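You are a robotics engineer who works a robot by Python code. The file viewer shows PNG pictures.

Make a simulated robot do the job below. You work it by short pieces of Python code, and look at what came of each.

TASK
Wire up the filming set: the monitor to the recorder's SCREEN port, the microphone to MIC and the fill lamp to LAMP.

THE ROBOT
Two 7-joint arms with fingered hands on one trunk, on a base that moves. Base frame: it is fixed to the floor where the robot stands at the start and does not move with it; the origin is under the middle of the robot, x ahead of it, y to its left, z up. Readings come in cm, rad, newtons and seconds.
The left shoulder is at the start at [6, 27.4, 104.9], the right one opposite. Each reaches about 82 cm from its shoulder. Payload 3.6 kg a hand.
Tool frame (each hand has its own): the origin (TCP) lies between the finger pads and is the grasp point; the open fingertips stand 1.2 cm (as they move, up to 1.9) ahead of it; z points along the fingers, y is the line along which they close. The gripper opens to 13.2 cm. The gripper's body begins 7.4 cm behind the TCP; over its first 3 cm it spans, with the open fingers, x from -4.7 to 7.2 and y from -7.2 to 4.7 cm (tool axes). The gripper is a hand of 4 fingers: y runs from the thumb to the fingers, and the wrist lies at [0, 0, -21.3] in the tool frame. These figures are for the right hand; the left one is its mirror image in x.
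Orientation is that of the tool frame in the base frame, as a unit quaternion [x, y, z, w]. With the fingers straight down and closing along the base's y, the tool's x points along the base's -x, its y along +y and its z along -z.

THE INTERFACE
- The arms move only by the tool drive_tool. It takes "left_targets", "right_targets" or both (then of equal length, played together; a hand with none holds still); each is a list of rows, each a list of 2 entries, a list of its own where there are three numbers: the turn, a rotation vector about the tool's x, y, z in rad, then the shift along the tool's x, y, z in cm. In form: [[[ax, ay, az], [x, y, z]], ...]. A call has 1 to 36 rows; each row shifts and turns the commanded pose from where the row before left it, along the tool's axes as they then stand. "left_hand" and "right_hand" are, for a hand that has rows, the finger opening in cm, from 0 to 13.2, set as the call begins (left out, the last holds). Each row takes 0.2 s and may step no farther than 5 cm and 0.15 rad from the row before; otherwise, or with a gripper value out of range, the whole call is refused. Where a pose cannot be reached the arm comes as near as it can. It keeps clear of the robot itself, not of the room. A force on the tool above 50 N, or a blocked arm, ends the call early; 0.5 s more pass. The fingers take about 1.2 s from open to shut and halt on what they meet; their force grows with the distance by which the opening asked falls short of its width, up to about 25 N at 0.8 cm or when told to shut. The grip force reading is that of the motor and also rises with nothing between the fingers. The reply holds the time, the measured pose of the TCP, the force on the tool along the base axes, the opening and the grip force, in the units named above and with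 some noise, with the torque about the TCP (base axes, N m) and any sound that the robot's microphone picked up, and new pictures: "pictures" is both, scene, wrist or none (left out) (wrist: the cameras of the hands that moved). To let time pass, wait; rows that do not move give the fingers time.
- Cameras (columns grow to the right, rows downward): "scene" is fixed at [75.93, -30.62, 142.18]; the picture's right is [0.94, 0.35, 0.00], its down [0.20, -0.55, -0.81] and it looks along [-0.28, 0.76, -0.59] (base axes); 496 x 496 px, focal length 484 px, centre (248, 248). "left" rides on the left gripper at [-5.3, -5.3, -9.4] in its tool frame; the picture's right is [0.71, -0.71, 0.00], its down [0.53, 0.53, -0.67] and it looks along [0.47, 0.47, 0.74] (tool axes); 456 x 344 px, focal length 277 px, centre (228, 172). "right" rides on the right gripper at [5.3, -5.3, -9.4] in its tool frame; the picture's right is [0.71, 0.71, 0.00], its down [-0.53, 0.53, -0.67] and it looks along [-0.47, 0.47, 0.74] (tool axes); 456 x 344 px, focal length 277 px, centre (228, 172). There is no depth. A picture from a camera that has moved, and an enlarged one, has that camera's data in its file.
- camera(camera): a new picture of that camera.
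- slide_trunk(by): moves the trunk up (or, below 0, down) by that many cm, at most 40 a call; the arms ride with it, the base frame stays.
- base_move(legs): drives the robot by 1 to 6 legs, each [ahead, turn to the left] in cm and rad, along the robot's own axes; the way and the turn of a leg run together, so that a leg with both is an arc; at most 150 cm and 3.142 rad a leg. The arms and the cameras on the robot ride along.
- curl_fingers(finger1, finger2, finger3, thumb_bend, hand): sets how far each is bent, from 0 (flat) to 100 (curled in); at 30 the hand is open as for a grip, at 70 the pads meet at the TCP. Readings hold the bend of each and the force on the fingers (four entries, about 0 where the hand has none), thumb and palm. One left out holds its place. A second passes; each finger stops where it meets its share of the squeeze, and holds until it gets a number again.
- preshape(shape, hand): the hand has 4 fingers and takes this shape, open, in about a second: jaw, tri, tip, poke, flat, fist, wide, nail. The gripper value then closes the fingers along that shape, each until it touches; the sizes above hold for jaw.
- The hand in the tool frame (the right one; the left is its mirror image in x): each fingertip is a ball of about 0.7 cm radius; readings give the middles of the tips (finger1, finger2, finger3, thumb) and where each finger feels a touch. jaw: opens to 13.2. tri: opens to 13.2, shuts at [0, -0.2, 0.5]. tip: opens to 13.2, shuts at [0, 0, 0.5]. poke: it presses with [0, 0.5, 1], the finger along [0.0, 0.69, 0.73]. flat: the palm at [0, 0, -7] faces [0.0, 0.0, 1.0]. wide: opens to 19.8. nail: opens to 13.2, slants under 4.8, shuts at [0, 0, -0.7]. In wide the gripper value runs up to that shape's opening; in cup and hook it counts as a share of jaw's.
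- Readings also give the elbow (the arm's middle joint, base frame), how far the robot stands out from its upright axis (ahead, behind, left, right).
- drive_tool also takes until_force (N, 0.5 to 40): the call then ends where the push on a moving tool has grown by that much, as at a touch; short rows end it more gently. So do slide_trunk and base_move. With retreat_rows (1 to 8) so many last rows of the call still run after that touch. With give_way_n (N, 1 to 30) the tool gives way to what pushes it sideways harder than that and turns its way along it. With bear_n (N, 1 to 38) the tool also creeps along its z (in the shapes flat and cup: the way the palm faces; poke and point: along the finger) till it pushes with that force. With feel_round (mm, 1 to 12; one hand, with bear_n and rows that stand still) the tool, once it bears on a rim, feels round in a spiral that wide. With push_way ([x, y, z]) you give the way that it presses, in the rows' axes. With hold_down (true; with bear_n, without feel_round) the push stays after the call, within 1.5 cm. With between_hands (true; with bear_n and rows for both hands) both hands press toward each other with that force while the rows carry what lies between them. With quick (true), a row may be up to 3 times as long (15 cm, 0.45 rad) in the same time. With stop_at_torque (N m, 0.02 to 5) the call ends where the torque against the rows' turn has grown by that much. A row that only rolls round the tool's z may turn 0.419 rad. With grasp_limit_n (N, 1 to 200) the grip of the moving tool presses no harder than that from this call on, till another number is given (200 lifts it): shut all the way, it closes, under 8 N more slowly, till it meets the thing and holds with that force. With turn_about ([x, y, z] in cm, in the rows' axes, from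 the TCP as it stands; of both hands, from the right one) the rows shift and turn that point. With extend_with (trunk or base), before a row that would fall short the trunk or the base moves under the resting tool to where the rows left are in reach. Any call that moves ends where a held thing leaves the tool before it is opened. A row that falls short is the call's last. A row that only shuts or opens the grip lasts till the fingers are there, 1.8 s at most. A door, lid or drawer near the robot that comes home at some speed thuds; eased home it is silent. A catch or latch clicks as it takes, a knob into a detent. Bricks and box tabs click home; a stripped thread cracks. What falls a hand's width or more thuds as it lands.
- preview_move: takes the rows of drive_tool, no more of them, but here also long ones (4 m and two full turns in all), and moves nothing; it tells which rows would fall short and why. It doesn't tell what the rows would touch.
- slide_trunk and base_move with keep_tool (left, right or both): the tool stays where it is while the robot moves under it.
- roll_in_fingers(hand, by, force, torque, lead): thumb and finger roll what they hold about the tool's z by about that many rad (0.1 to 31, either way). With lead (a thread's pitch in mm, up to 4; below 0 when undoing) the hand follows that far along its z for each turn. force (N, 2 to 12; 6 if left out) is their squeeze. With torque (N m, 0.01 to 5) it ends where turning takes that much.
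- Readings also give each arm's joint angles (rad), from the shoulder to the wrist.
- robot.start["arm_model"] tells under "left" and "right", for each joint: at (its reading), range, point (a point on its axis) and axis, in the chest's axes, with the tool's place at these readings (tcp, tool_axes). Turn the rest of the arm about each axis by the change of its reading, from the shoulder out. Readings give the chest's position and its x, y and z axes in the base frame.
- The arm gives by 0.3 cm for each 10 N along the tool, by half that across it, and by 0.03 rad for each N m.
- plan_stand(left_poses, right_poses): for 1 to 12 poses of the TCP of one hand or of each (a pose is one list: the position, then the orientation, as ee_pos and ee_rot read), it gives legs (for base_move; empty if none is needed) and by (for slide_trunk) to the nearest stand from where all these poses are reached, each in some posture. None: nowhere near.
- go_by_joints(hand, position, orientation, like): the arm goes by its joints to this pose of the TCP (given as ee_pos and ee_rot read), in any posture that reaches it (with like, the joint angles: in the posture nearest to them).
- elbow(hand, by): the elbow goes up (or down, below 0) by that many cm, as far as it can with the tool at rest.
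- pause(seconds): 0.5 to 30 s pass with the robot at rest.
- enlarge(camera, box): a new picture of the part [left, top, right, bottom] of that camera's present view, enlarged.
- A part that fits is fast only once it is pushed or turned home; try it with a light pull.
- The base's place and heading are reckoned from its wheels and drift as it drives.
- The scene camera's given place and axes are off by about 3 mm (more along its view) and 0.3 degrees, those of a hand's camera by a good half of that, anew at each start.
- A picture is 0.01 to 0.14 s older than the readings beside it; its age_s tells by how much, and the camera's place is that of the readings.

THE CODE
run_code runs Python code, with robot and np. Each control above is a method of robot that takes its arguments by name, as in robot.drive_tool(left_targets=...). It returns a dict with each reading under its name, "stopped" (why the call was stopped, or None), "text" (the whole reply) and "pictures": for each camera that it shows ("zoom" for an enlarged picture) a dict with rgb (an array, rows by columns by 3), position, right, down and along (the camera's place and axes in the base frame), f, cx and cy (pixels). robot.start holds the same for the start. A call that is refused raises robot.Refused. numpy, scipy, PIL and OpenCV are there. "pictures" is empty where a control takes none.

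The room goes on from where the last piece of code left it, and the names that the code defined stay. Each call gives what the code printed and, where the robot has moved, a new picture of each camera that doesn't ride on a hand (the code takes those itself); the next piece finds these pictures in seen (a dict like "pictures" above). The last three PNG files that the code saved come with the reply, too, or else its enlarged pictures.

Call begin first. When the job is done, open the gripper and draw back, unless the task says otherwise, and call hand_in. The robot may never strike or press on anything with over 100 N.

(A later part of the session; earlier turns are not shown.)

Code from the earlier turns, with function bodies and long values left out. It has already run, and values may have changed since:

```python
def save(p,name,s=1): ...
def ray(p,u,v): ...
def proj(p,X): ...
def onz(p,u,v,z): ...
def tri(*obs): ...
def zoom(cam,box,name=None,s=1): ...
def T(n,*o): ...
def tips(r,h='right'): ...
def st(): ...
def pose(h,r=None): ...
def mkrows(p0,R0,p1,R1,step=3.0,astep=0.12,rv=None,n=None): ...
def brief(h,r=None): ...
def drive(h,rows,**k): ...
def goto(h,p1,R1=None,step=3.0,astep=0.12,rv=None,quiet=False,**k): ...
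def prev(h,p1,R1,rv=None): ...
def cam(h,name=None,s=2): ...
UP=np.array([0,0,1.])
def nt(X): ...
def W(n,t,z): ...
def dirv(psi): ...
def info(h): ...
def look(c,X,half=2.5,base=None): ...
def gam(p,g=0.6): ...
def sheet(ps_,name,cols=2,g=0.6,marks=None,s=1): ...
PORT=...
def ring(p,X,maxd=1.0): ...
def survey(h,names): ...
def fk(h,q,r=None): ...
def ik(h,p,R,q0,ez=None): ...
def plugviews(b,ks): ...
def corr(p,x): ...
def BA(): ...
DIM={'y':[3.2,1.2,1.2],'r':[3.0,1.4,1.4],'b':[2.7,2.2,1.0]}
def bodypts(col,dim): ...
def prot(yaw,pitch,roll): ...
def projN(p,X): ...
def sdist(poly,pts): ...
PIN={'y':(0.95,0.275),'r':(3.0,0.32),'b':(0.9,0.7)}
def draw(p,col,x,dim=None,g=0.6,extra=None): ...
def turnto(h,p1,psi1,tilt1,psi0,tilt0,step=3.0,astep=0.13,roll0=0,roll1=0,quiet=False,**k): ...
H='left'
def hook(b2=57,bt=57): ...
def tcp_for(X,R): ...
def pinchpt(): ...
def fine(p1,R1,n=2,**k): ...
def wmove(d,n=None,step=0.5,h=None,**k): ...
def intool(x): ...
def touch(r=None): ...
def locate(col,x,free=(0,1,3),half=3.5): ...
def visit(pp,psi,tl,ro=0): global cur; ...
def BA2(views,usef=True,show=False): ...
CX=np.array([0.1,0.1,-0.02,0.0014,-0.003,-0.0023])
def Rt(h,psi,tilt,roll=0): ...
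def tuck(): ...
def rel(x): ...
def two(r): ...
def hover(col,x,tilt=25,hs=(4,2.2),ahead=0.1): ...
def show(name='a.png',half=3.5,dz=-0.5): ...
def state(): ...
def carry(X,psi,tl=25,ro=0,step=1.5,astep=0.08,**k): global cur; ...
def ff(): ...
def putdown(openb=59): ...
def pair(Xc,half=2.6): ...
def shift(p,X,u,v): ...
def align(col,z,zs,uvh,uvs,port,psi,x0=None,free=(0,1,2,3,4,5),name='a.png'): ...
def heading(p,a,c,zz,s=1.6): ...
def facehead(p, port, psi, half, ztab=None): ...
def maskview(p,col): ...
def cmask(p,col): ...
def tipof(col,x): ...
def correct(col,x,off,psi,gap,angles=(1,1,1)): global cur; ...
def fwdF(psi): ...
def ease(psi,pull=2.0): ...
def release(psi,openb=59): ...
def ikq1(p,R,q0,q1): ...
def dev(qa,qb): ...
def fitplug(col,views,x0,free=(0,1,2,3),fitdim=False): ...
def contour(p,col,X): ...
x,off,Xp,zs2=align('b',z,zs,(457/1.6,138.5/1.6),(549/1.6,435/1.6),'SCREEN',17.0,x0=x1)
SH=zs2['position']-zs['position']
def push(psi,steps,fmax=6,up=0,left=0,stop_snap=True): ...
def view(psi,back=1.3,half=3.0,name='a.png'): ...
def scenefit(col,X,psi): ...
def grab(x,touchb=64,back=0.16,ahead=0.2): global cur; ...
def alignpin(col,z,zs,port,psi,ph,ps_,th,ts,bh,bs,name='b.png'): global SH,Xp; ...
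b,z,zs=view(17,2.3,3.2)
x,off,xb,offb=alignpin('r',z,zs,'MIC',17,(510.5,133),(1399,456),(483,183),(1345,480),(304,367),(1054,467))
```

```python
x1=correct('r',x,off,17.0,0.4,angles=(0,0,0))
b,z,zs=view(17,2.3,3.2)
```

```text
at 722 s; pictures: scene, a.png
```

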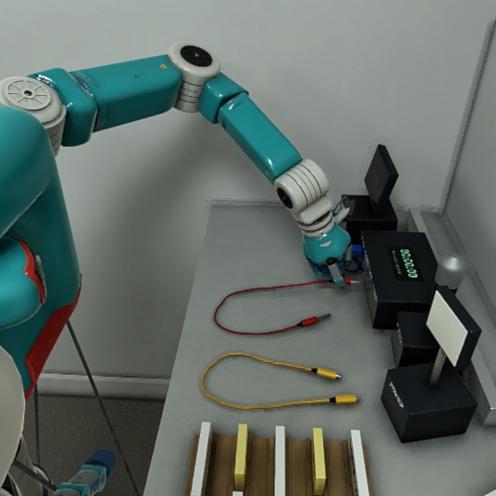

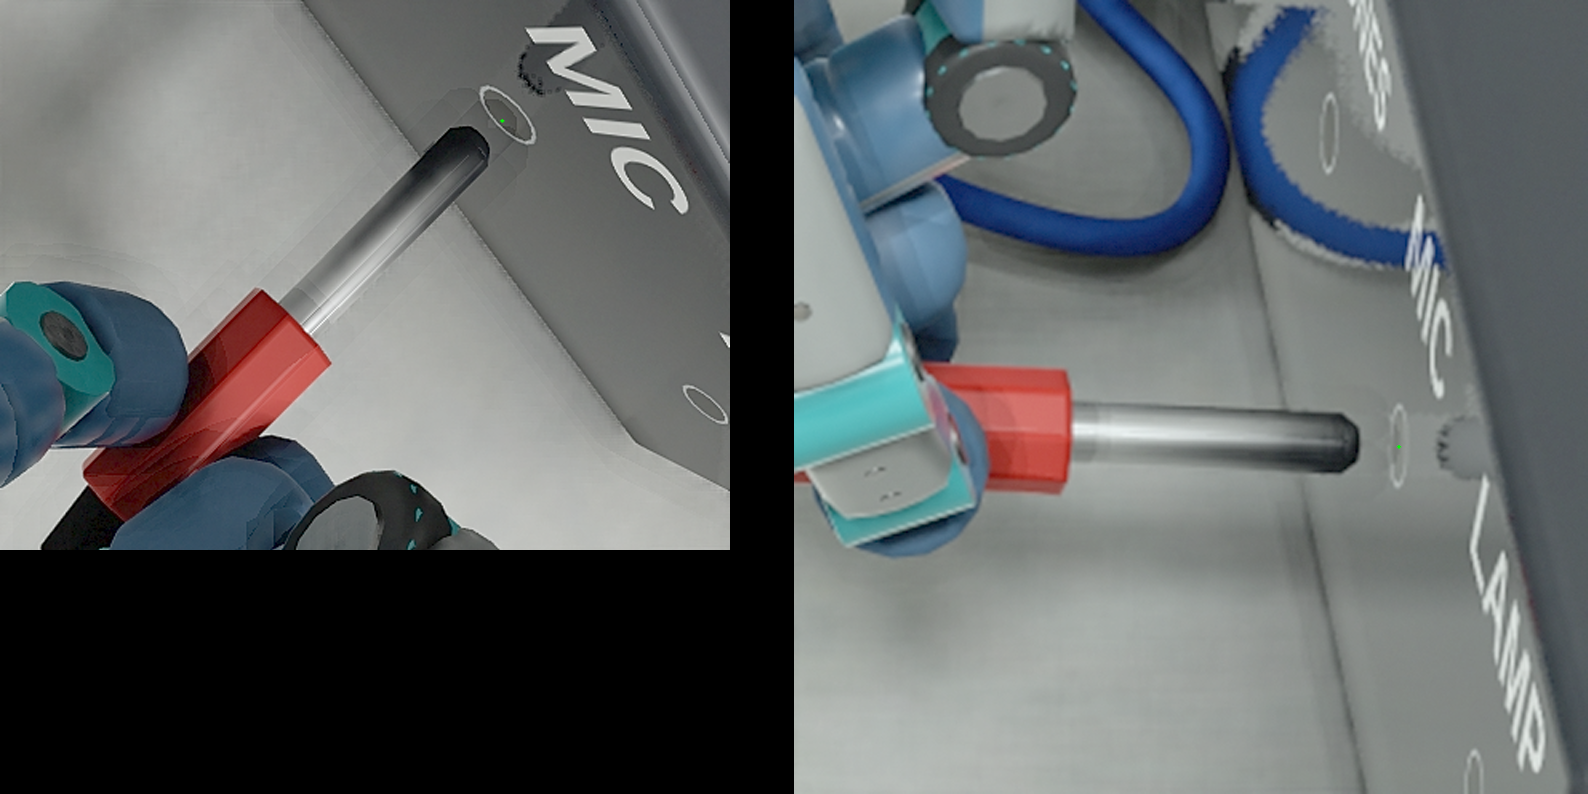

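```python
x,off,xb,offb=alignpin('r',z,zs,'MIC',17,(507.5,114.5),(1399,446),(480,136),(1357,443),(293,326),(1068,431))
if np.abs(off[1:]).max()<0.15:
    push(17,[0.55,0.2,0.3,0.3,0.3,0.3,0.3],4,up=-off[2],left=-off[1])
    b,z,zs=view(17,1.8,3.2)
```

```text
picked: off [-0.4   0.06 -0.02] yaw 16.3 pitch 0.3 pin 2.96 [0.01, 0.01] [0.03, 0.03] SH [0.181 0.306 0.374]
body fit: off [-0.38  0.08 -0.  ] [17.   0.4 17.4] 0.012 rel [ 0.35 -0.01 -0.26]
0.55 F [-0.3 -0.1 -0.1] fwd -4.65 [6.9, 0.1, 6.9, 0.0, 0.0, 0.0] None []
0.75 F [-0.1  0.2 -0.2] fwd -4.45 [7.1, 0.0, 6.8, 0.0, 0.0, 0.0] None []
1.05 F [-0.2  0.1 -0.2] fwd -4.27 [7.1, 0.0, 6.7, 0.0, 0.0, 0.1] None []
1.35 F [-0.1  0.1 -0.2] fwd -3.82 [7.0, 0.0, 6.8, 0.1, 0.1, 0.0] None []
1.65 F [-2.3  0.3 -0.3] fwd -3.65 [7.3, 0.0, 6.9, 0.1, 0.1, 0.0] None []
1.95 F [-3.   0.2 -0.1] fwd -3.4 [7.4, 0.0, 7.2, 0.0, 0.0, 0.1] None []
2.25 F [-3.4  0.2 -0.2] fwd -3.08 [7.5, 0.1, 7.1, 0.0, 0.0, 0.1] None []
['left_touch: [[-0.77, 0.07, 0.71], -, [0.36, 0.02, 0.5], -]']
at 733 s; pictures: scene, b.png, a.png
```

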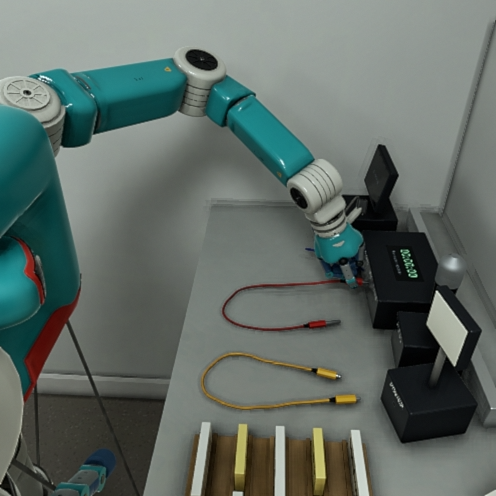

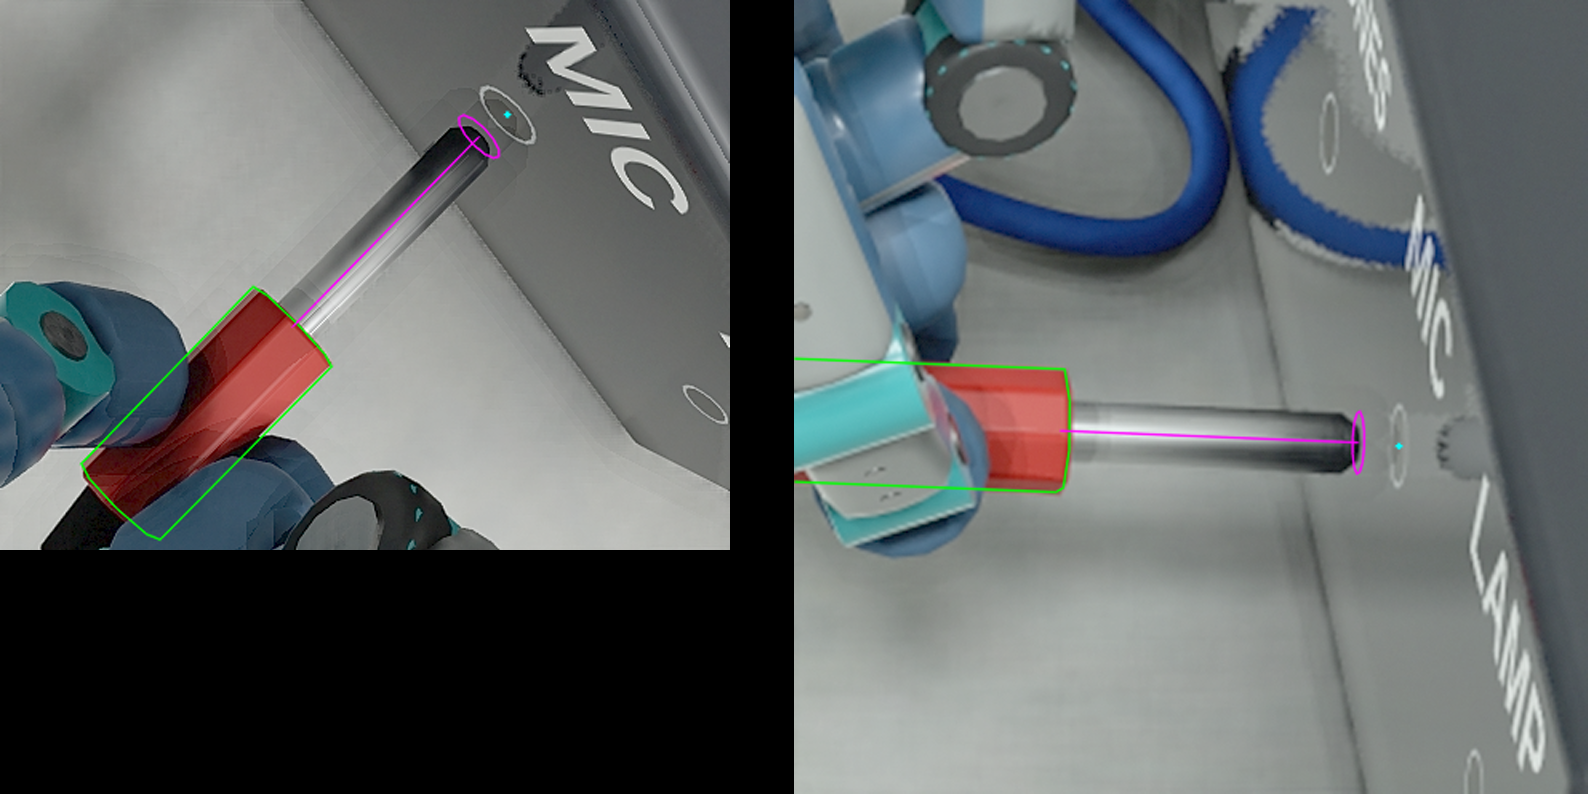

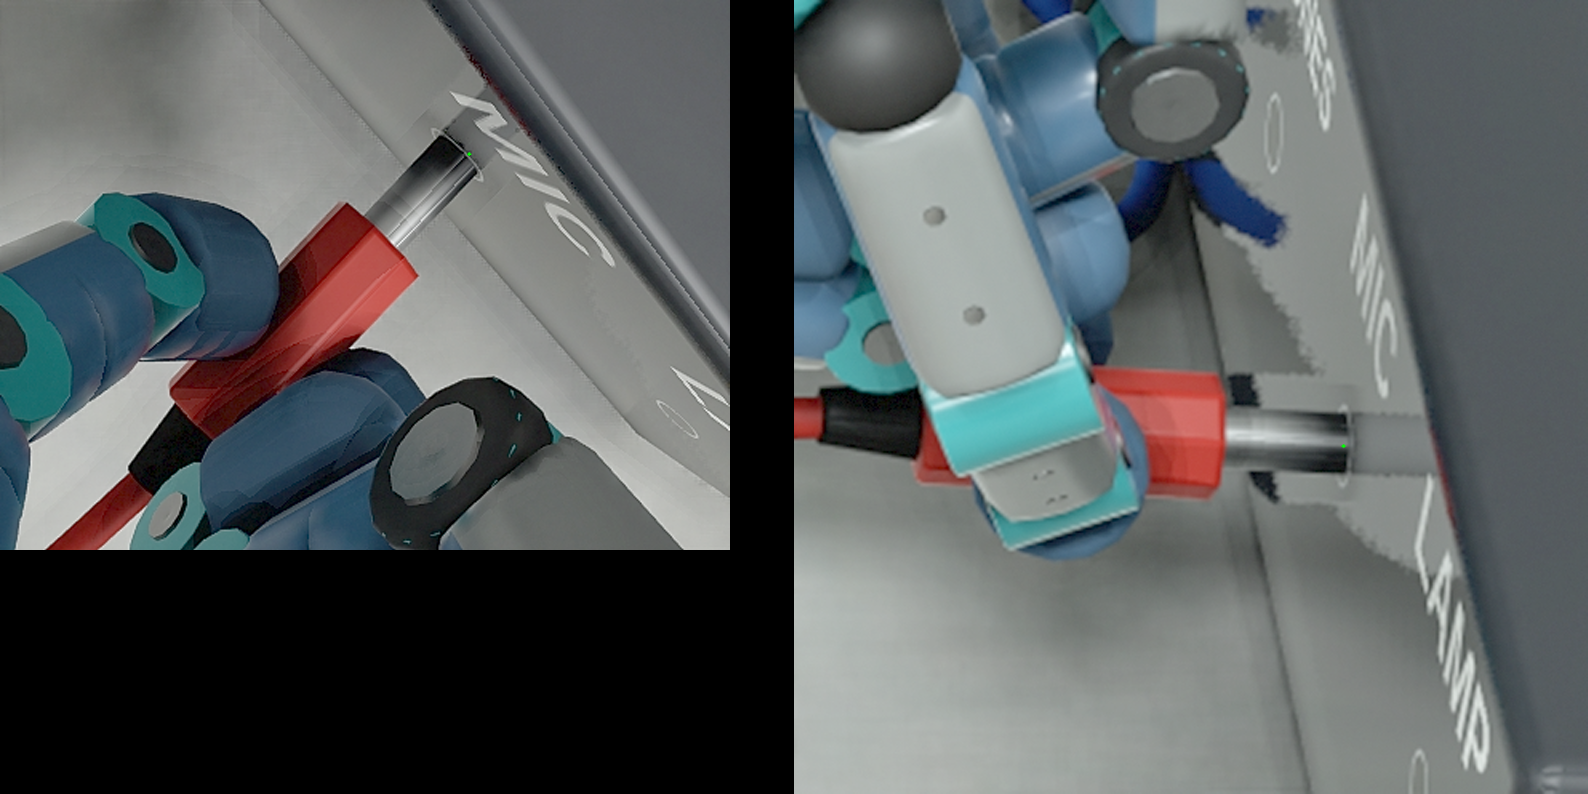

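```python
sn=push(17,[0.3,0.3,0.2,0.2]+[0.15]*8,14)
if sn: push(17,[0.15],14)
b,z,zs=view(17,1.5,3.2)
```

```text
0.3 F [-5.9  0.8  0.4] fwd -2.94 [8.4, 0.0, 6.9, 0.1, 0.0, 0.0] None []
0.6 F [-8.4  1.4  1.4] fwd -2.8 [8.9, 0.1, 7.8, 0.1, 0.0, 0.1] None []
0.8 F [-10.5   0.7   0.9] fwd -2.63 [9.3, 0.0, 8.0, 0.1, 0.0, 0.1] None []
1.0 F [-7.1  1.3  3.1] fwd -2.21 [8.6, 0.0, 7.5, 0.1, 0.0, 0.1] None []
1.15 F [-8.3  0.7  3.4] fwd -2.19 [8.5, 0.0, 8.5, 0.0, 0.0, 0.0] None []
1.3 F [-7.1  1.3  2.3] fwd -1.99 [8.1, 0.0, 7.0, 0.0, 0.0, 0.1] None []
1.45 F [-8.3  1.3  3.6] fwd -1.79 [8.7, 0.0, 7.3, 0.0, 0.1, 0.0] None []
1.6 F [-7.8  1.9  5. ] fwd -1.65 [9.2, 0.0, 7.0, 0.1, 0.0, 0.0] None []
1.75 F [-7.3  2.2  4.2] fwd -1.51 [9.3, 0.1, 6.5, 0.0, 0.0, 0.0] None []
1.9 F [-8.7  2.   4.7] fwd -1.45 [10.1, 0.0, 6.8, 0.1, 0.0, 0.1] None []
2.05 F [-6.5  1.4  4.2] fwd -1.09 [9.3, 0.0, 6.5, 0.1, 0.0, 0.0] None []
2.2 F [-3.4  0.9  3.7] fwd -0.62 [0.0, 0.0, 0.0, 0.1, 0.0, 0.1] None []
[]
at 747 s; pictures: scene, a.png
```

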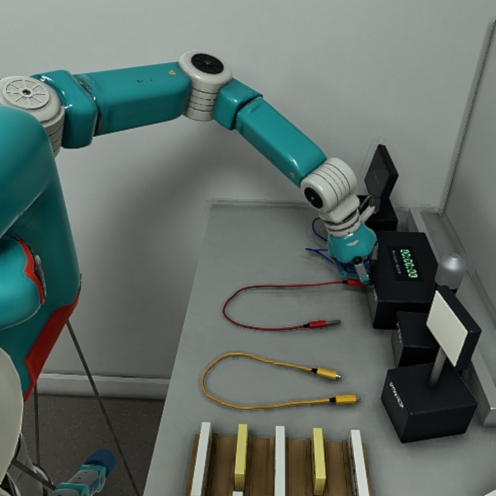

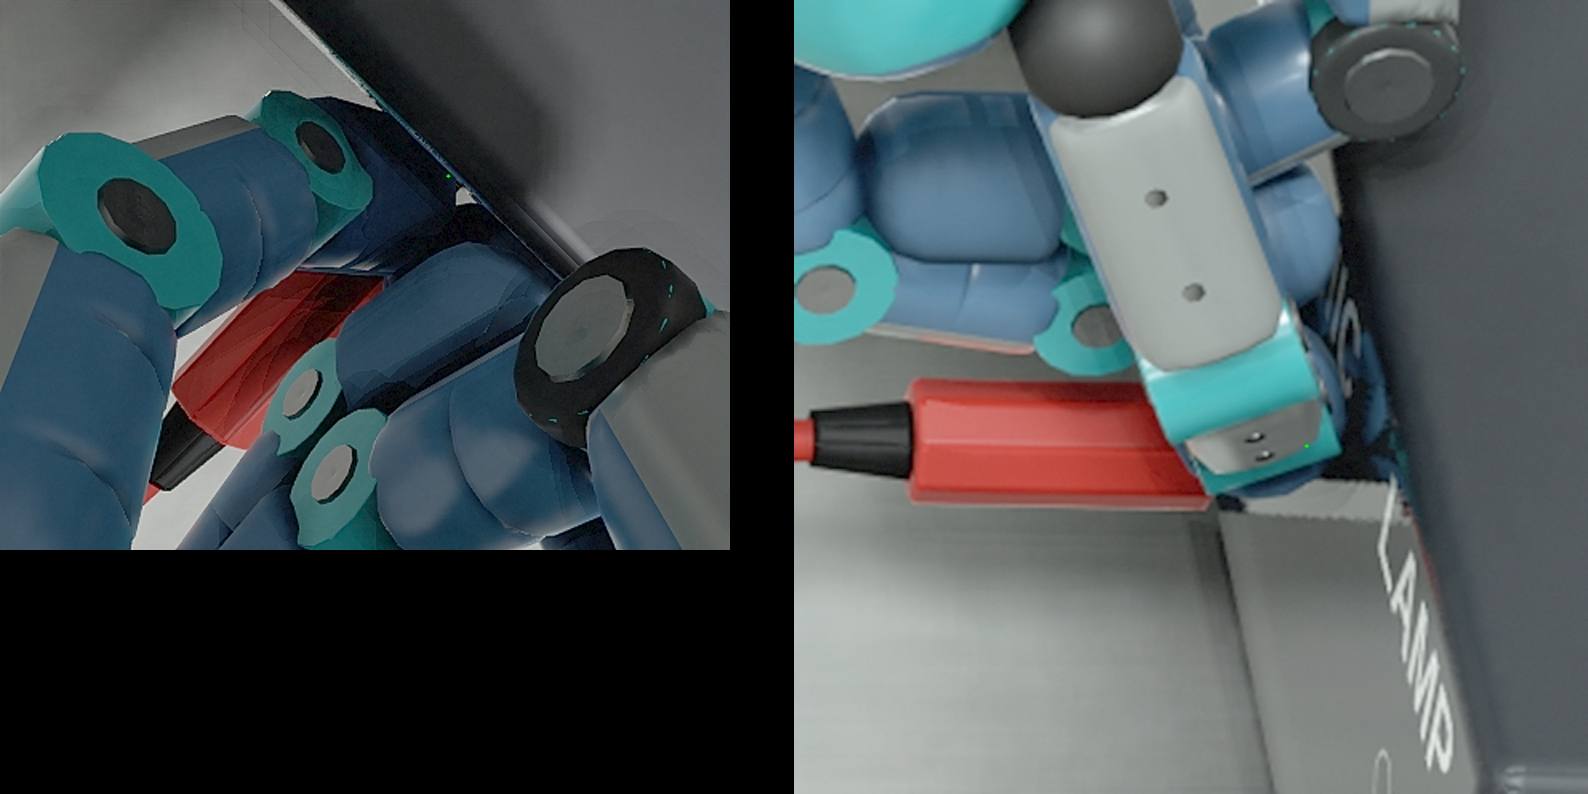

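```python
state()
for b2 in [62,60,60]: r=robot.curl_fingers(finger1=b2,finger3=b2,hand=H); state()
wmove(-dirv(17)*1.0+UP*0.2,step=0.25); state()
wmove(-dirv(17)*1.5+UP*2.5,step=0.5); state()
b,z,zs=view(17,2.3,3.6)
```

```text
bend [71.0, 84.0, 74.0, 100.0] f1 [-0.67  0.31] f3 [ 0.17 -0.01] f2 [-0.7 -1.6] th [ 2.1 -3.7] ff [0.0, 0.1, 0.1, 0.0, 0.0, 0.0] F [0.02, 2.2, 3.15] pinch [72.64 42.6  84.88]
[]
bend [62.0, 84.0, 62.0, 100.0] f1 [-2.03  0.48] f3 [1.96 0.5 ] f2 [-0.7 -1.7] th [ 2.1 -3.7] ff [0.0, 0.0, 0.4, 0.0, 0.1, 0.1] F [-0.28, -0.08, -0.41] pinch [72.57 42.6  84.52]
['left_touch: [-, -, [1.94, -0.44, 1.19], -]']
bend [60.0, 84.0, 61.0, 100.0] f1 [-2.33  0.5 ] f3 [2.22 0.43] f2 [-0.7 -1.7] th [ 2.1 -3.7] ff [0.1, 0.1, 0.3, 0.0, 0.0, 0.0] F [0.05, 0.13, 0.02] pinch [72.57 42.6  84.54]
['left_touch: [-, -, [2.11, -0.42, 1.14], -]']
bend [60.0, 85.0, 60.0, 100.0] f1 [-2.33  0.5 ] f3 [2.33 0.51] f2 [-0.7 -1.7] th [ 2.1 -3.7] ff [0.1, 0.0, 0.2, 0.0, 0.1, 0.0] F [0.01, 0.12, 0.33] pinch [72.55 42.57 84.55]
['left_touch: [-, -, [2.18, -0.42, 1.19], -]']
bend [60.0, 85.0, 60.0, 100.0] f1 [-2.33  0.5 ] f3 [2.33 0.51] f2 [-0.7 -1.7] th [ 2.1 -3.7] ff [0.0, 0.1, 0.0, 0.1, 0.0, 0.0] F [0.17, -0.11, 0.06] pinch [71.63 42.19 84.65]
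[]
bend [60.0, 85.0, 60.0, 100.0] f1 [-2.33  0.5 ] f3 [2.33 0.51] f2 [-0.7 -1.7] th [ 2.1 -3.7] ff [0.1, 0.0, 0.0, 0.1, 0.1, 0.0] F [-0.12, 0.13, 0.01] pinch [69.95 41.9  87.08]
[]
at 758 s; pictures: scene, a.png
```

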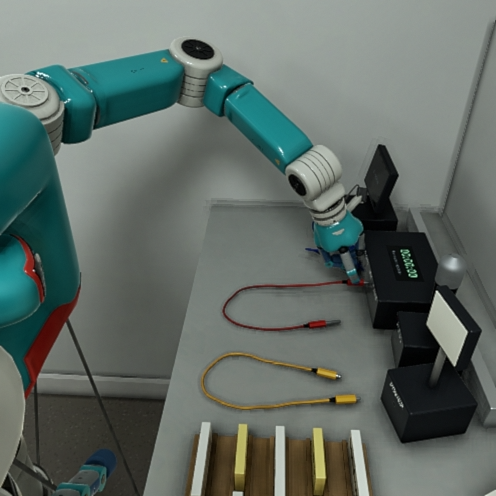

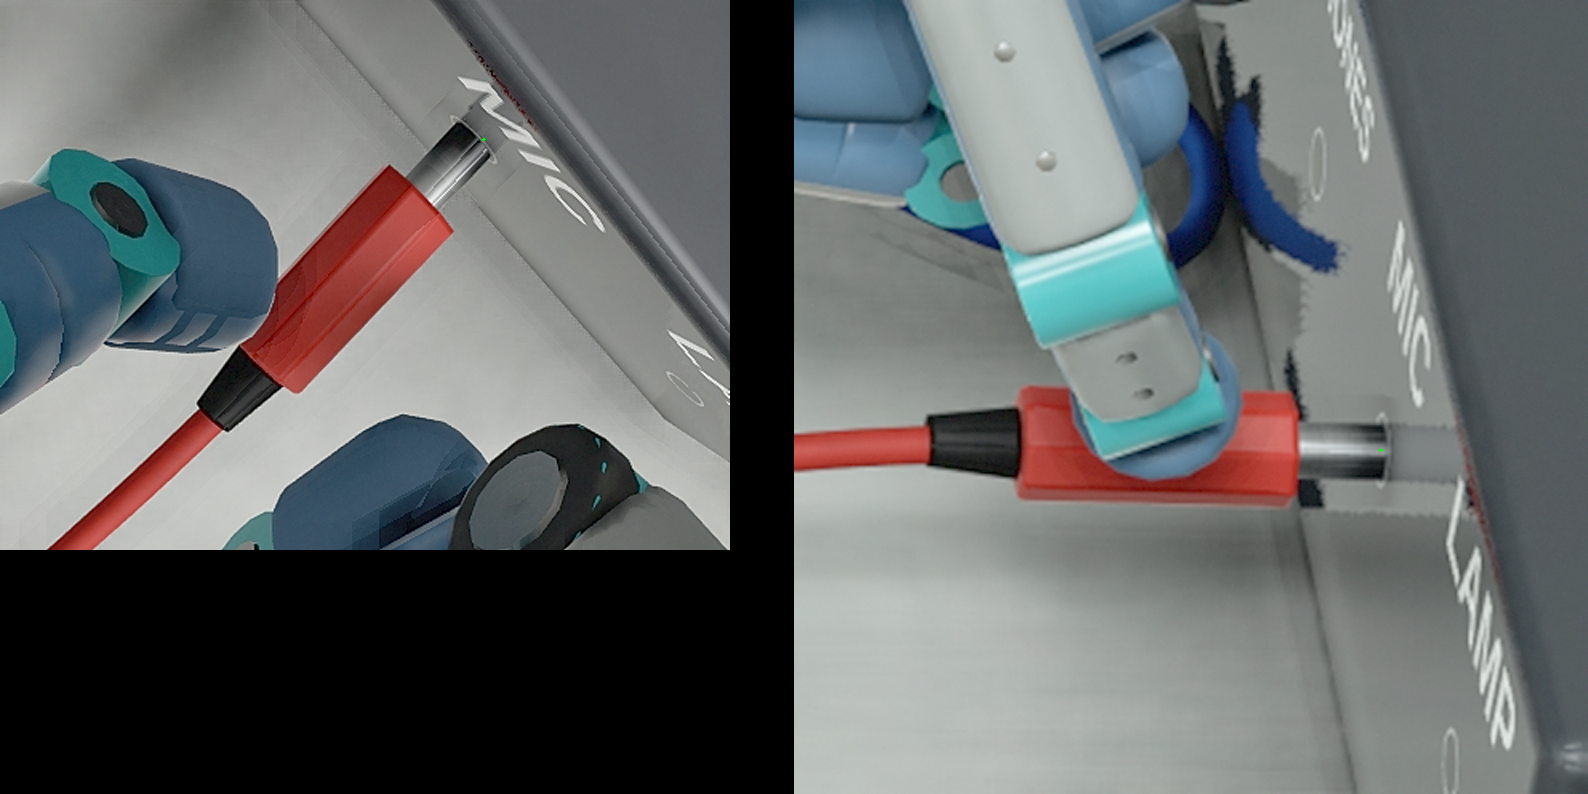

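```python
def shoulder_grip(psi,out,port,b2=78):
    d=dirv(psi); R1=Rt(H,psi,25); X=Xp-d*(out+2.9+0.85); X[2]=PORT[port][2]
    robot.curl_fingers(finger1=61,finger3=61,hand=H); st()
    fine(tcp_for(X+UP*2,R1),R1,step=0.8)
    r=goto(H,tcp_for(X,R1),R1,step=0.3,until_force=2); state()
    for bb in [66,70,b2]: robot.curl_fingers(finger1=bb,finger3=bb,hand=H); state()
shoulder_grip(17,0.95,'MIC'); cur=(17,25,0)
b,z,zs=view(17,3.0,3.6)
```

```text
left pos [68.56 41.49 84.43] x [ 0.3   -0.954 -0.009] z [ 0.396  0.133 -0.909] F [-0.1, -0.4, 0.5] w 3.71 ff [0.0, 0.0, 0.0, 0.1, 0.0, 0.1] stop None
   err [ 0.01  0.07 -0.02] 0.013
bend [61.0, 85.0, 61.0, 100.0] f1 [-2.15  0.44] f3 [2.09 0.52] f2 [-0.7 -1.7] th [ 2.2 -3.8] ff [0.0, 0.1, 0.0, 0.0, 0.0, 0.0] F [0.05, 0.29, 0.05] pinch [68.75 41.56 84.03]
[]
bend [66.0, 84.0, 66.0, 100.0] f1 [-1.31  0.52] f3 [1.42 0.61] f2 [-0.7 -1.7] th [ 2.2 -3.6] ff [0.1, 0.0, 0.1, 0.1, 0.1, 0.0] F [0.15, 0.02, 0.4] pinch [68.75 41.56 84.04]
[]
bend [69.0, 85.0, 69.0, 100.0] f1 [-0.65  0.65] f3 [0.8  0.66] f2 [-0.7 -1.7] th [ 2.2 -3.8] ff [5.9, 0.0, 5.0, 0.0, 0.1, 0.0] F [-2.05, 0.56, -0.01] pinch [68.79 41.53 84.2 ]
['left_touch: [[-0.27, 0.02, 0.72], -, [0.38, 0.03, 0.62], -]']
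bend [69.0, 85.0, 69.0, 100.0] f1 [-0.84  0.49] f3 [0.78 0.47] f2 [-0.7 -1.7] th [ 2.2 -3.7] ff [5.0, 0.0, 5.0, 0.0, 0.0, 0.0] F [-1.26, -0.12, -0.56] pinch [68.82 41.51 84.19]
['left_touch: [[-0.26, -0.05, 0.62], -, [0.28, 0.03, 0.59], -]']
at 769 s; pictures: scene, a.png
```

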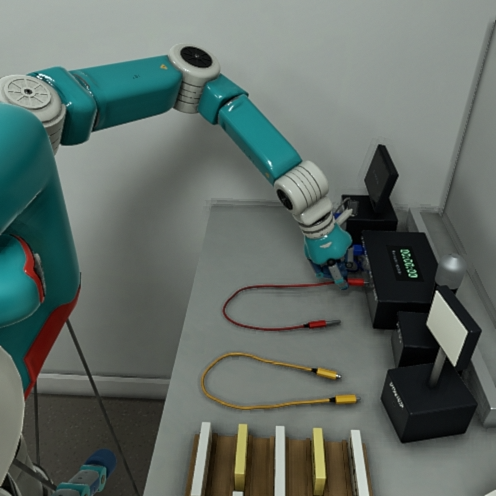

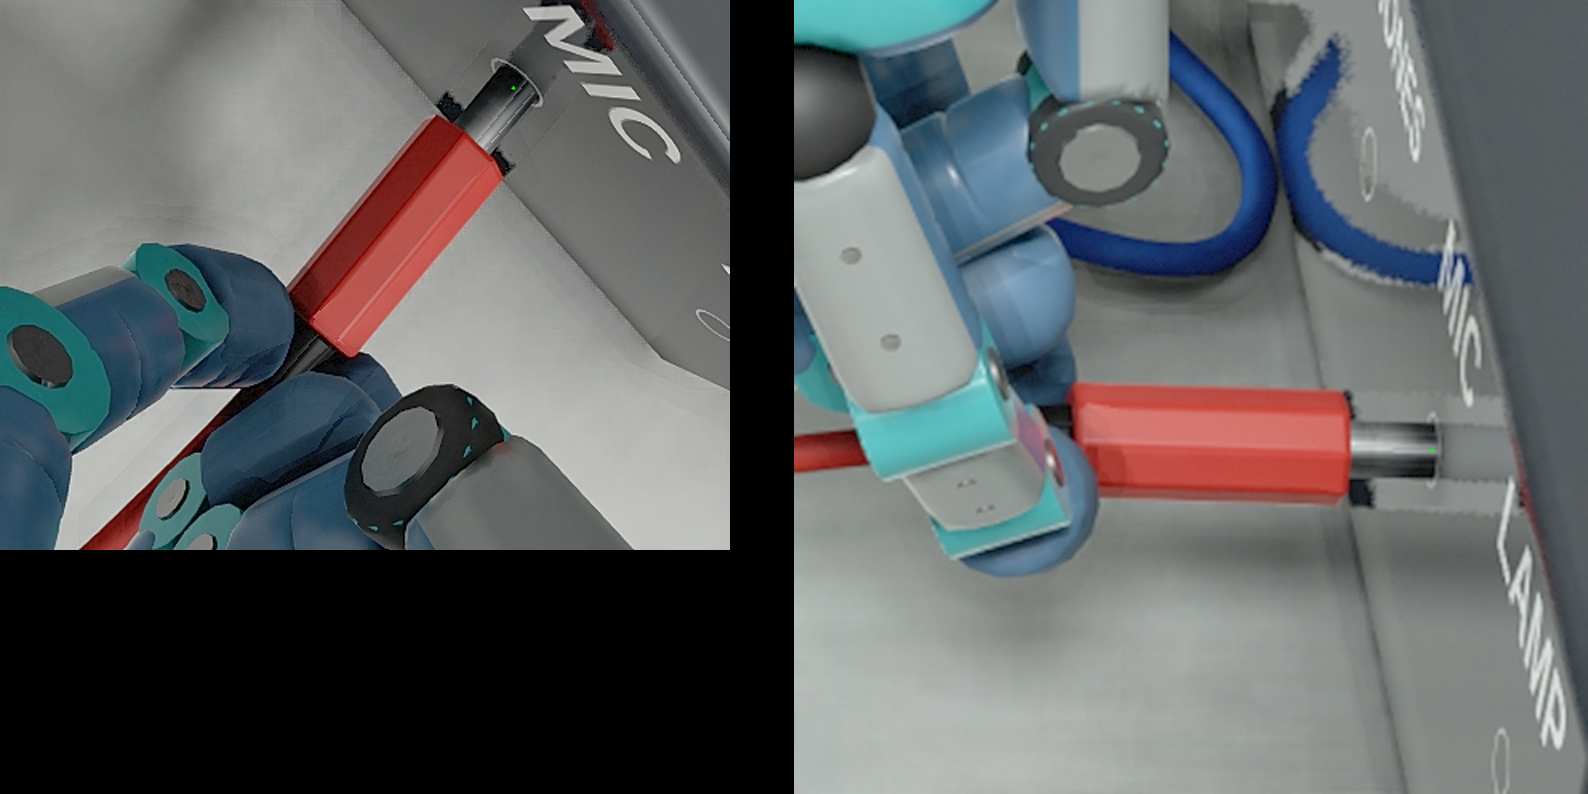

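```python
def gapof(col,psi):
    d=dirv(psi); zs=look('scene',Xp-1.5*d,3.5); q=dict(zs); q['position']=zs['position']+SH
    m=cmask(q,col); a=np.linspace(-3.2,0.1,331); best=[]
    for dz in (0.1,0.25,0.4):
        uv=projN(q,Xp+a[:,None]*d+UP*dz).astype(int); v=m[uv[:,1].clip(0,495),uv[:,0].clip(0,495)]
        i=np.where(v)[0]
        if len(i):
            brk=np.where(np.diff(i)>3)[0]; segs=np.split(i,brk+1); s=max(segs,key=len); best.append(-a[s[-1]])
    return round(float(np.median(best)),2) if best else None
def push2(col,psi,steps,fmax=18,slipmax=0.7):
    d=dirv(psi); g0=gapof(col,psi); st(); f0=(pinchpt()-Xp)@d; print('gap',g0)
    for s in steps:
        sn=push(psi,[s],fmax); g=gapof(col,psi); slip=((pinchpt()-Xp)@d-f0)-(g0-g); print('     gap',g,'slip',round(slip,2))
        if sn or abs(fwdF(psi))>fmax or slip>slipmax or ff()<2: return sn
robot.curl_fingers(finger1=86,finger3=86,hand=H); state()
sn=push2('r',17,[0.2]*12)
b,z,zs=view(17,2.3,3.6)
```

```text
bend [70.0, 85.0, 70.0, 100.0] f1 [-0.84  0.49] f3 [0.78 0.47] f2 [-0.7 -1.7] th [ 2.2 -3.8] ff [5.7, 0.1, 5.3, 0.0, 0.0, 0.0] F [-0.81, 0.76, -0.03] pinch [68.57 41.6  84.06]
['left_touch: [[-0.25, 0.05, 0.53], -, [0.3, -0.01, 0.45], -]']
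gap 0.92
0.2 F [-3.5  0.6  0. ] fwd -4.78 [6.4, 0.0, 5.6, 0.1, 0.0, 0.0] None []
['left_touch: [[-0.32, 0.01, 0.5], -, [0.3, -0.03, 0.49], -]']
     gap 0.92 slip 0.04
0.2 F [-5.1  0.6  0.3] fwd -4.66 [7.2, 0.1, 6.2, 0.0, 0.0, 0.0] None []
['left_touch: [[-0.43, 0.03, 0.45], -, [0.4, -0.01, 0.53], -]']
     gap 0.92 slip 0.17
0.2 F [-7.6 -0.3  0. ] fwd -4.59 [7.0, 0.1, 6.7, 0.1, 0.0, 0.0] None []
['left_touch: [[-0.39, 0.02, 0.55], -, [0.43, 0.04, 0.51], -]']
     gap 0.92 slip 0.23
0.2 F [-11.2   0.2   0.1] fwd -4.49 [8.1, 0.0, 7.6, 0.1, 0.0, 0.0] None []
['left_touch: [[-0.44, -0.08, 0.41], -, [0.41, -0.06, 0.43], -]']
     gap 0.91 slip 0.32
0.2 F [-9.1  0.5  0.3] fwd -4.27 [8.1, 0.1, 7.3, 0.0, 0.1, 0.1] None []
['left_touch: [[-0.47, -0.06, 0.49], -, [0.35, 0.04, 0.5], -]']
     gap 0.61 slip 0.24
0.2 F [-9.   0.8 -0.1] fwd -4.07 [8.1, 0.0, 7.4, 0.0, 0.0, 0.1] None []
['left_touch: [[-0.47, 0.03, 0.5], -, [0.43, 0.01, 0.48], -]']
     gap 0.45 slip 0.28
0.2 F [-9.3  1.1  0.1] fwd -3.76 [8.6, 0.0, 7.2, 0.1, 0.0, 0.0] None []
['left_touch: [[-0.43, 0.12, 0.48], -, [0.36, 0.0, 0.48], -]']
     gap 0.21 slip 0.35
0.2 F [-9.1  0.1 -0. ] fwd -3.71 [8.2, 0.1, 7.4, 0.0, 0.0, 0.0] None []
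['left_touch: [[-0.41, -0.01, 0.57], -, [0.34, -0.02, 0.51], -]']
     gap 0.06 slip 0.25
0.2 F [-10.3   0.3   0.4] fwd -3.41 [8.3, 0.0, 7.7, 0.0, 0.0, 0.0] None ['heard: snap']
['left_touch: [[-0.39, 0.09, 0.52], -, [0.42, -0.08, 0.4], -]']
     gap -0.1 slip 0.39
at 782 s; pictures: scene, a.png
```

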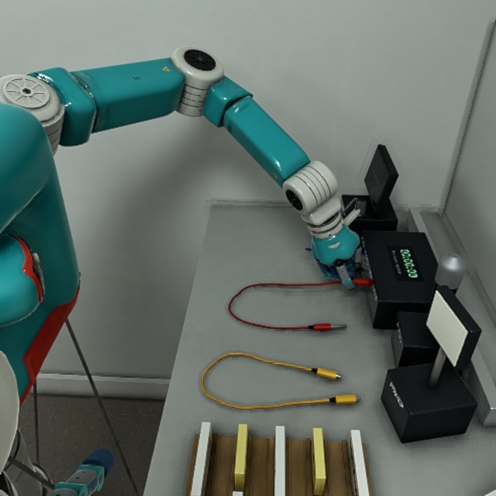

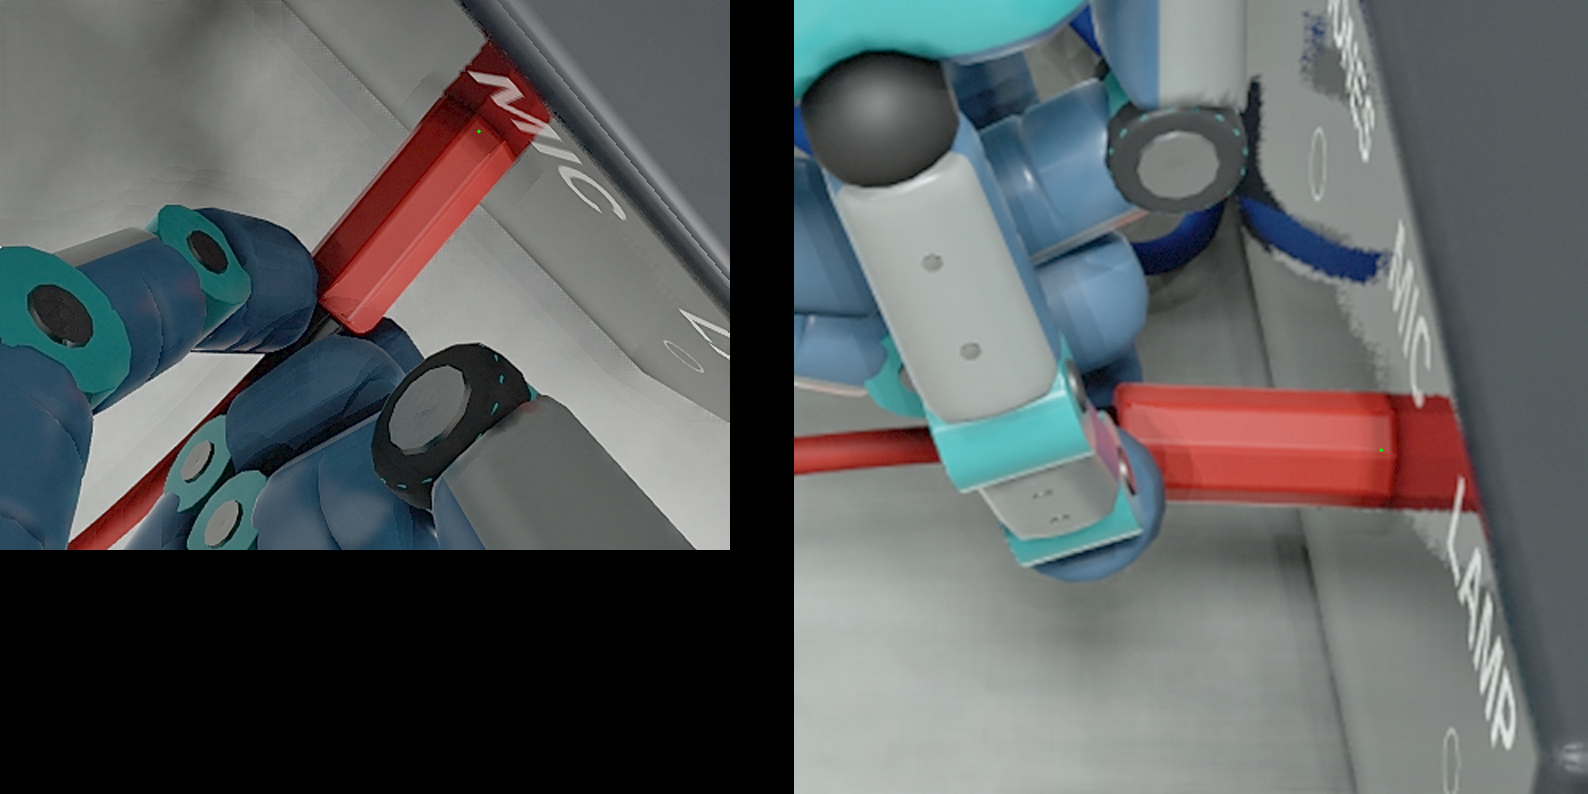

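```python
push(17,[0.15],16)
zs1=ease(17,pull=1.5)
release(17,openb=61); cur=(17,25,0)
zs2_=look('scene',Xp-1.5*dirv(17),3.8)
sb=cam('scene'); X=onz(sb,321,327,80.2)
x,im=scenefit('r',X,22)
carry(x[:3]+[0,0,9],x[3],25,step=2.5)
x,z,b=hover('r',x); info(H)
xf,_,e=fitplug('r',[z],x,free=(0,1,2,3)); print(xf,e,rel(xf))
sheet([zs1,zs2_,b,draw(z,'r',x,g=1)],'b.png',cols=2,g=0.6)
```

```text
0.15 F [-11.9   0.6   0.7] fwd -3.37 [9.1, 0.0, 8.3, 0.0, 0.1, 0.1] None []
['left_touch: [[-0.47, 0.04, 0.53], -, [0.4, -0.12, 0.48], -]']
  back 0.3 -7.0 -3.44
  back 0.6 -3.1 -3.45
  back 0.88 1.6 -3.7
rest [-2.78, 0.32, -2.16]
bend [64.0, 84.0, 64.0, 100.0] f1 [-1.75  0.55] f3 [1.69 0.5 ] f2 [-0.7 -1.7] th [ 2.2 -3.7] ff [0.0, 0.0, 0.0, 0.1, 0.0, 0.1] F [-0.08, -0.39, -0.04] pinch [69.84 41.93 84.26]
[]
bend [61.0, 84.0, 61.0, 100.0] f1 [-2.12  0.67] f3 [2.2  0.56] f2 [-0.7 -1.7] th [ 2.2 -3.7] ff [0.0, 0.0, 0.0, 0.0, 0.0, 0.1] F [0.06, 0.21, -0.23] pinch [69.84 41.94 84.26]
[]
left pos [66.97 41.03 90.14] x [ 0.299 -0.954 -0.01 ] z [ 0.4    0.135 -0.907] F [0.03, 0.48, 0.44] w 3.8 ff [0.0, 0.1, 0.0, 0.0, 0.0, 0.0] stop None
scene [67.051 31.659 80.2   22.57   0.     0.   ] [73.377 10.672 80.2  ] 0.017
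stop None err [-0.1  -0.22 -0.34] 0.005 F [0.08, -0.07, 0.17]
left nt [73.28 10.82 89.62] elbow [ 50.2  33.9 117.2] q [1.213, 1.21, -1.389, 2.072, -2.155, 1.189, 1.398]
bend [61.0, 85.0, 61.0, 100.0] f1 [-2.12  0.67] f3 [2.2  0.56] f2 [-0.7 -1.7] th [ 2.2 -3.7] ff [0.0, 0.0, 0.0, 0.1, 0.0, 0.0]
[67.161 31.853 80.55  22.765  0.     0.   ] 0.009 [-0.02 -0.23 -4.14]
[67.128 31.707 80.55  22.207  0.     0.   ] 0.012 [-0.04 -0.18 -2.22]
left nt [73.3  10.84 83.18] elbow [ 51.   33.2 113.7] q [1.098, 1.11, -1.443, 1.972, -2.313, 1.124, 1.445]
[67.047 31.836 80.937 22.197  0.     0.   ] 0.017011510375131603 [-0.07 -0.03 -1.83]
at 805 s; pictures: scene, b.png
```

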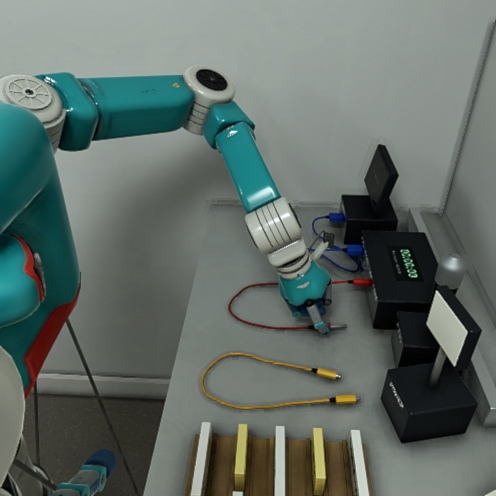

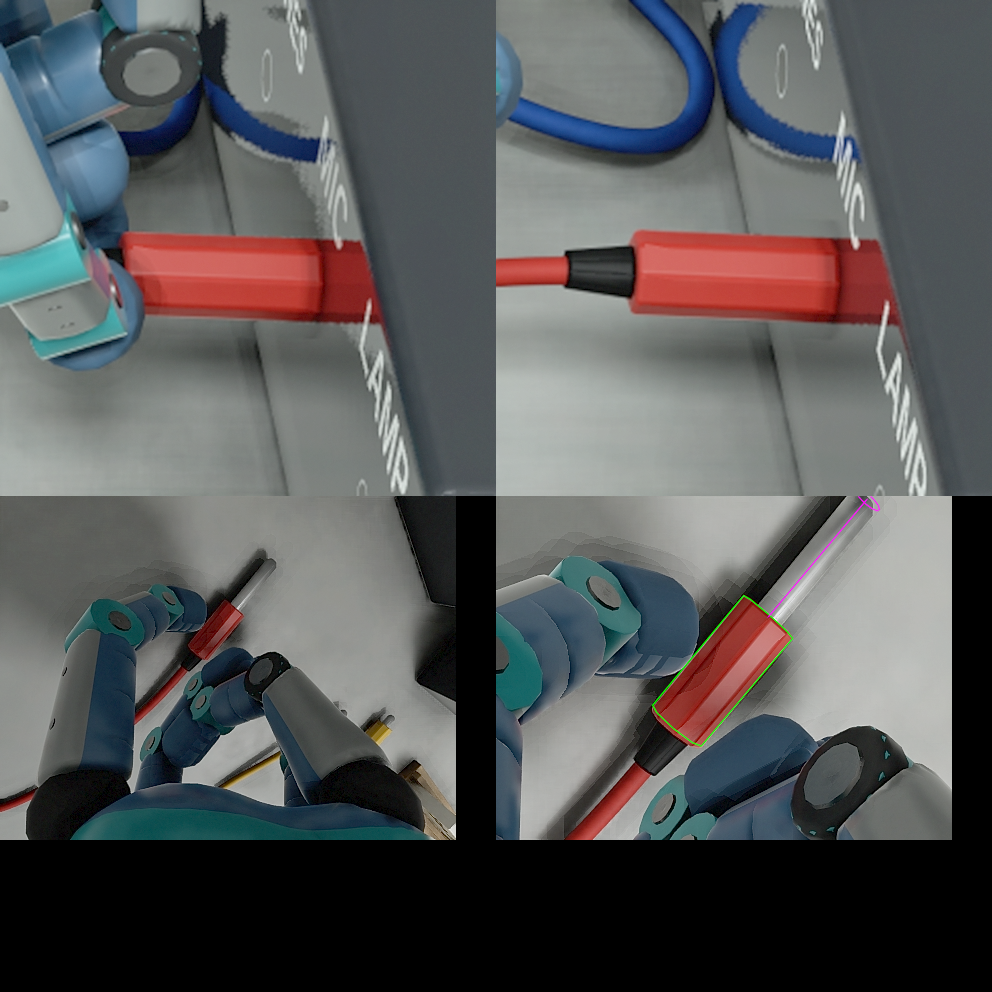

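```python
x[:2]=(x[:2]+xf[:2])/2
ok=grab(x,touchb=67,back=0.12,ahead=0.35)
if ok and ff()>5:
    wmove([0,0,2.5],step=0.8); st()
    carry(PORT['AUDIO']-6.4*dirv(13.5)+[0,0,0.3],13.5)
    robot.pause(seconds=1)
    b,z,zs=pair(PORT['AUDIO']-3.2*dirv(13.5),4.0)
    sheet([z,zs],'a.png',cols=2,g=0.55,s=1.6)
    print(facehead(corr(b,CX),'AUDIO',13.5,(-3.2,3.2)))
else: show()
```

```text
stopped in row 16 (left hand): the force on the tool changed by as much as was asked; the commanded pose now lies on the row's line, as far along as the tool got
bend [61.0, 84.0, 61.0, 100.0] f1 [-2.12  0.49] f3 [2.2  0.56] f2 [-0.7 -1.7] th [ 2.2 -3.7] ff [0.2, 0.0, 2.6, 0.0, 0.1, 0.0] F [0.59, 0.35, 2.92] pinch [66.56 31.54 80.86]
['left_touch: [-, -, [1.95, 0.32, 1.3], -]']
  up [66.64 31.72 81.03] 0.1
bend [65.0, 85.0, 65.0, 100.0] f1 [-1.52  0.46] f3 [1.49 0.48] f2 [-0.7 -1.6] th [ 2.2 -3.7] ff [0.0, 0.0, 0.0, 0.0, 0.0, 0.1] F [-0.31, 0.15, -0.17] pinch [66.59 31.62 81.12]
[]
bend [66.0, 84.0, 66.0, 100.0] f1 [-1.18  0.56] f3 [1.1  0.48] f2 [-0.6 -1.7] th [ 2.2 -3.7] ff [0.2, 0.0, 0.2, 0.0, 0.0, 0.0] F [0.14, 0.0, 0.33] pinch [66.59 31.62 81.13]
[]
bend [69.0, 85.0, 69.0, 100.0] f1 [-0.93  0.41] f3 [1.04 0.38] f2 [-0.7 -1.7] th [ 2.2 -3.7] ff [6.4, 0.0, 6.6, 0.0, 0.0, 0.1] F [0.17, 0.18, -0.32] pinch [66.59 31.62 81.12]
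['left_touch: [[-0.62, 0.06, 0.54], -, [0.68, 0.16, 0.55], -]']
bend [69.0, 85.0, 69.0, 100.0] f1 [-0.93  0.41] f3 [1.04 0.38] f2 [-0.7 -1.7] th [ 2.2 -3.8] ff [6.4, 0.0, 6.6, 0.0, 0.0, 0.1] F [-0.23, -0.36, 0.09] pinch [66.68 31.68 81.7 ]
['left_touch: [[-0.64, 0.14, 0.61], -, [0.61, 0.11, 0.61], -]']
bend [69.0, 85.0, 69.0, 100.0] f1 [-0.93  0.41] f3 [1.04 0.38] f2 [-0.7 -1.7] th [ 2.2 -3.7] ff [6.4, 0.0, 6.6, 0.0, 0.1, 0.0] F [-0.19, 0.23, -0.33] pinch [66.68 31.68 81.7 ]
['left_touch: [[-0.63, 0.1, 0.7], -, [0.57, 0.1, 0.6], -]']
stop None err [-0.03 -0.3   0.  ] 0.003 F [-0.15, -0.11, -0.29]
left nt [78.46  5.14 84.75] elbow [ 54.7  28.9 113.6] q [1.189, 0.949, -1.422, 1.768, -2.189, 1.08, 1.211]
bend [69.0, 85.0, 69.0, 100.0] f1 [-0.93  0.41] f3 [1.04 0.38] f2 [-0.7 -1.7] th [ 2.2 -3.8] ff [6.4, 0.0, 6.6, 0.0, 0.1, 0.0]
(np.float64(13.64), np.float64(0.05), np.float64(0.01), 19)
at 826 s; pictures: scene, a.png
```

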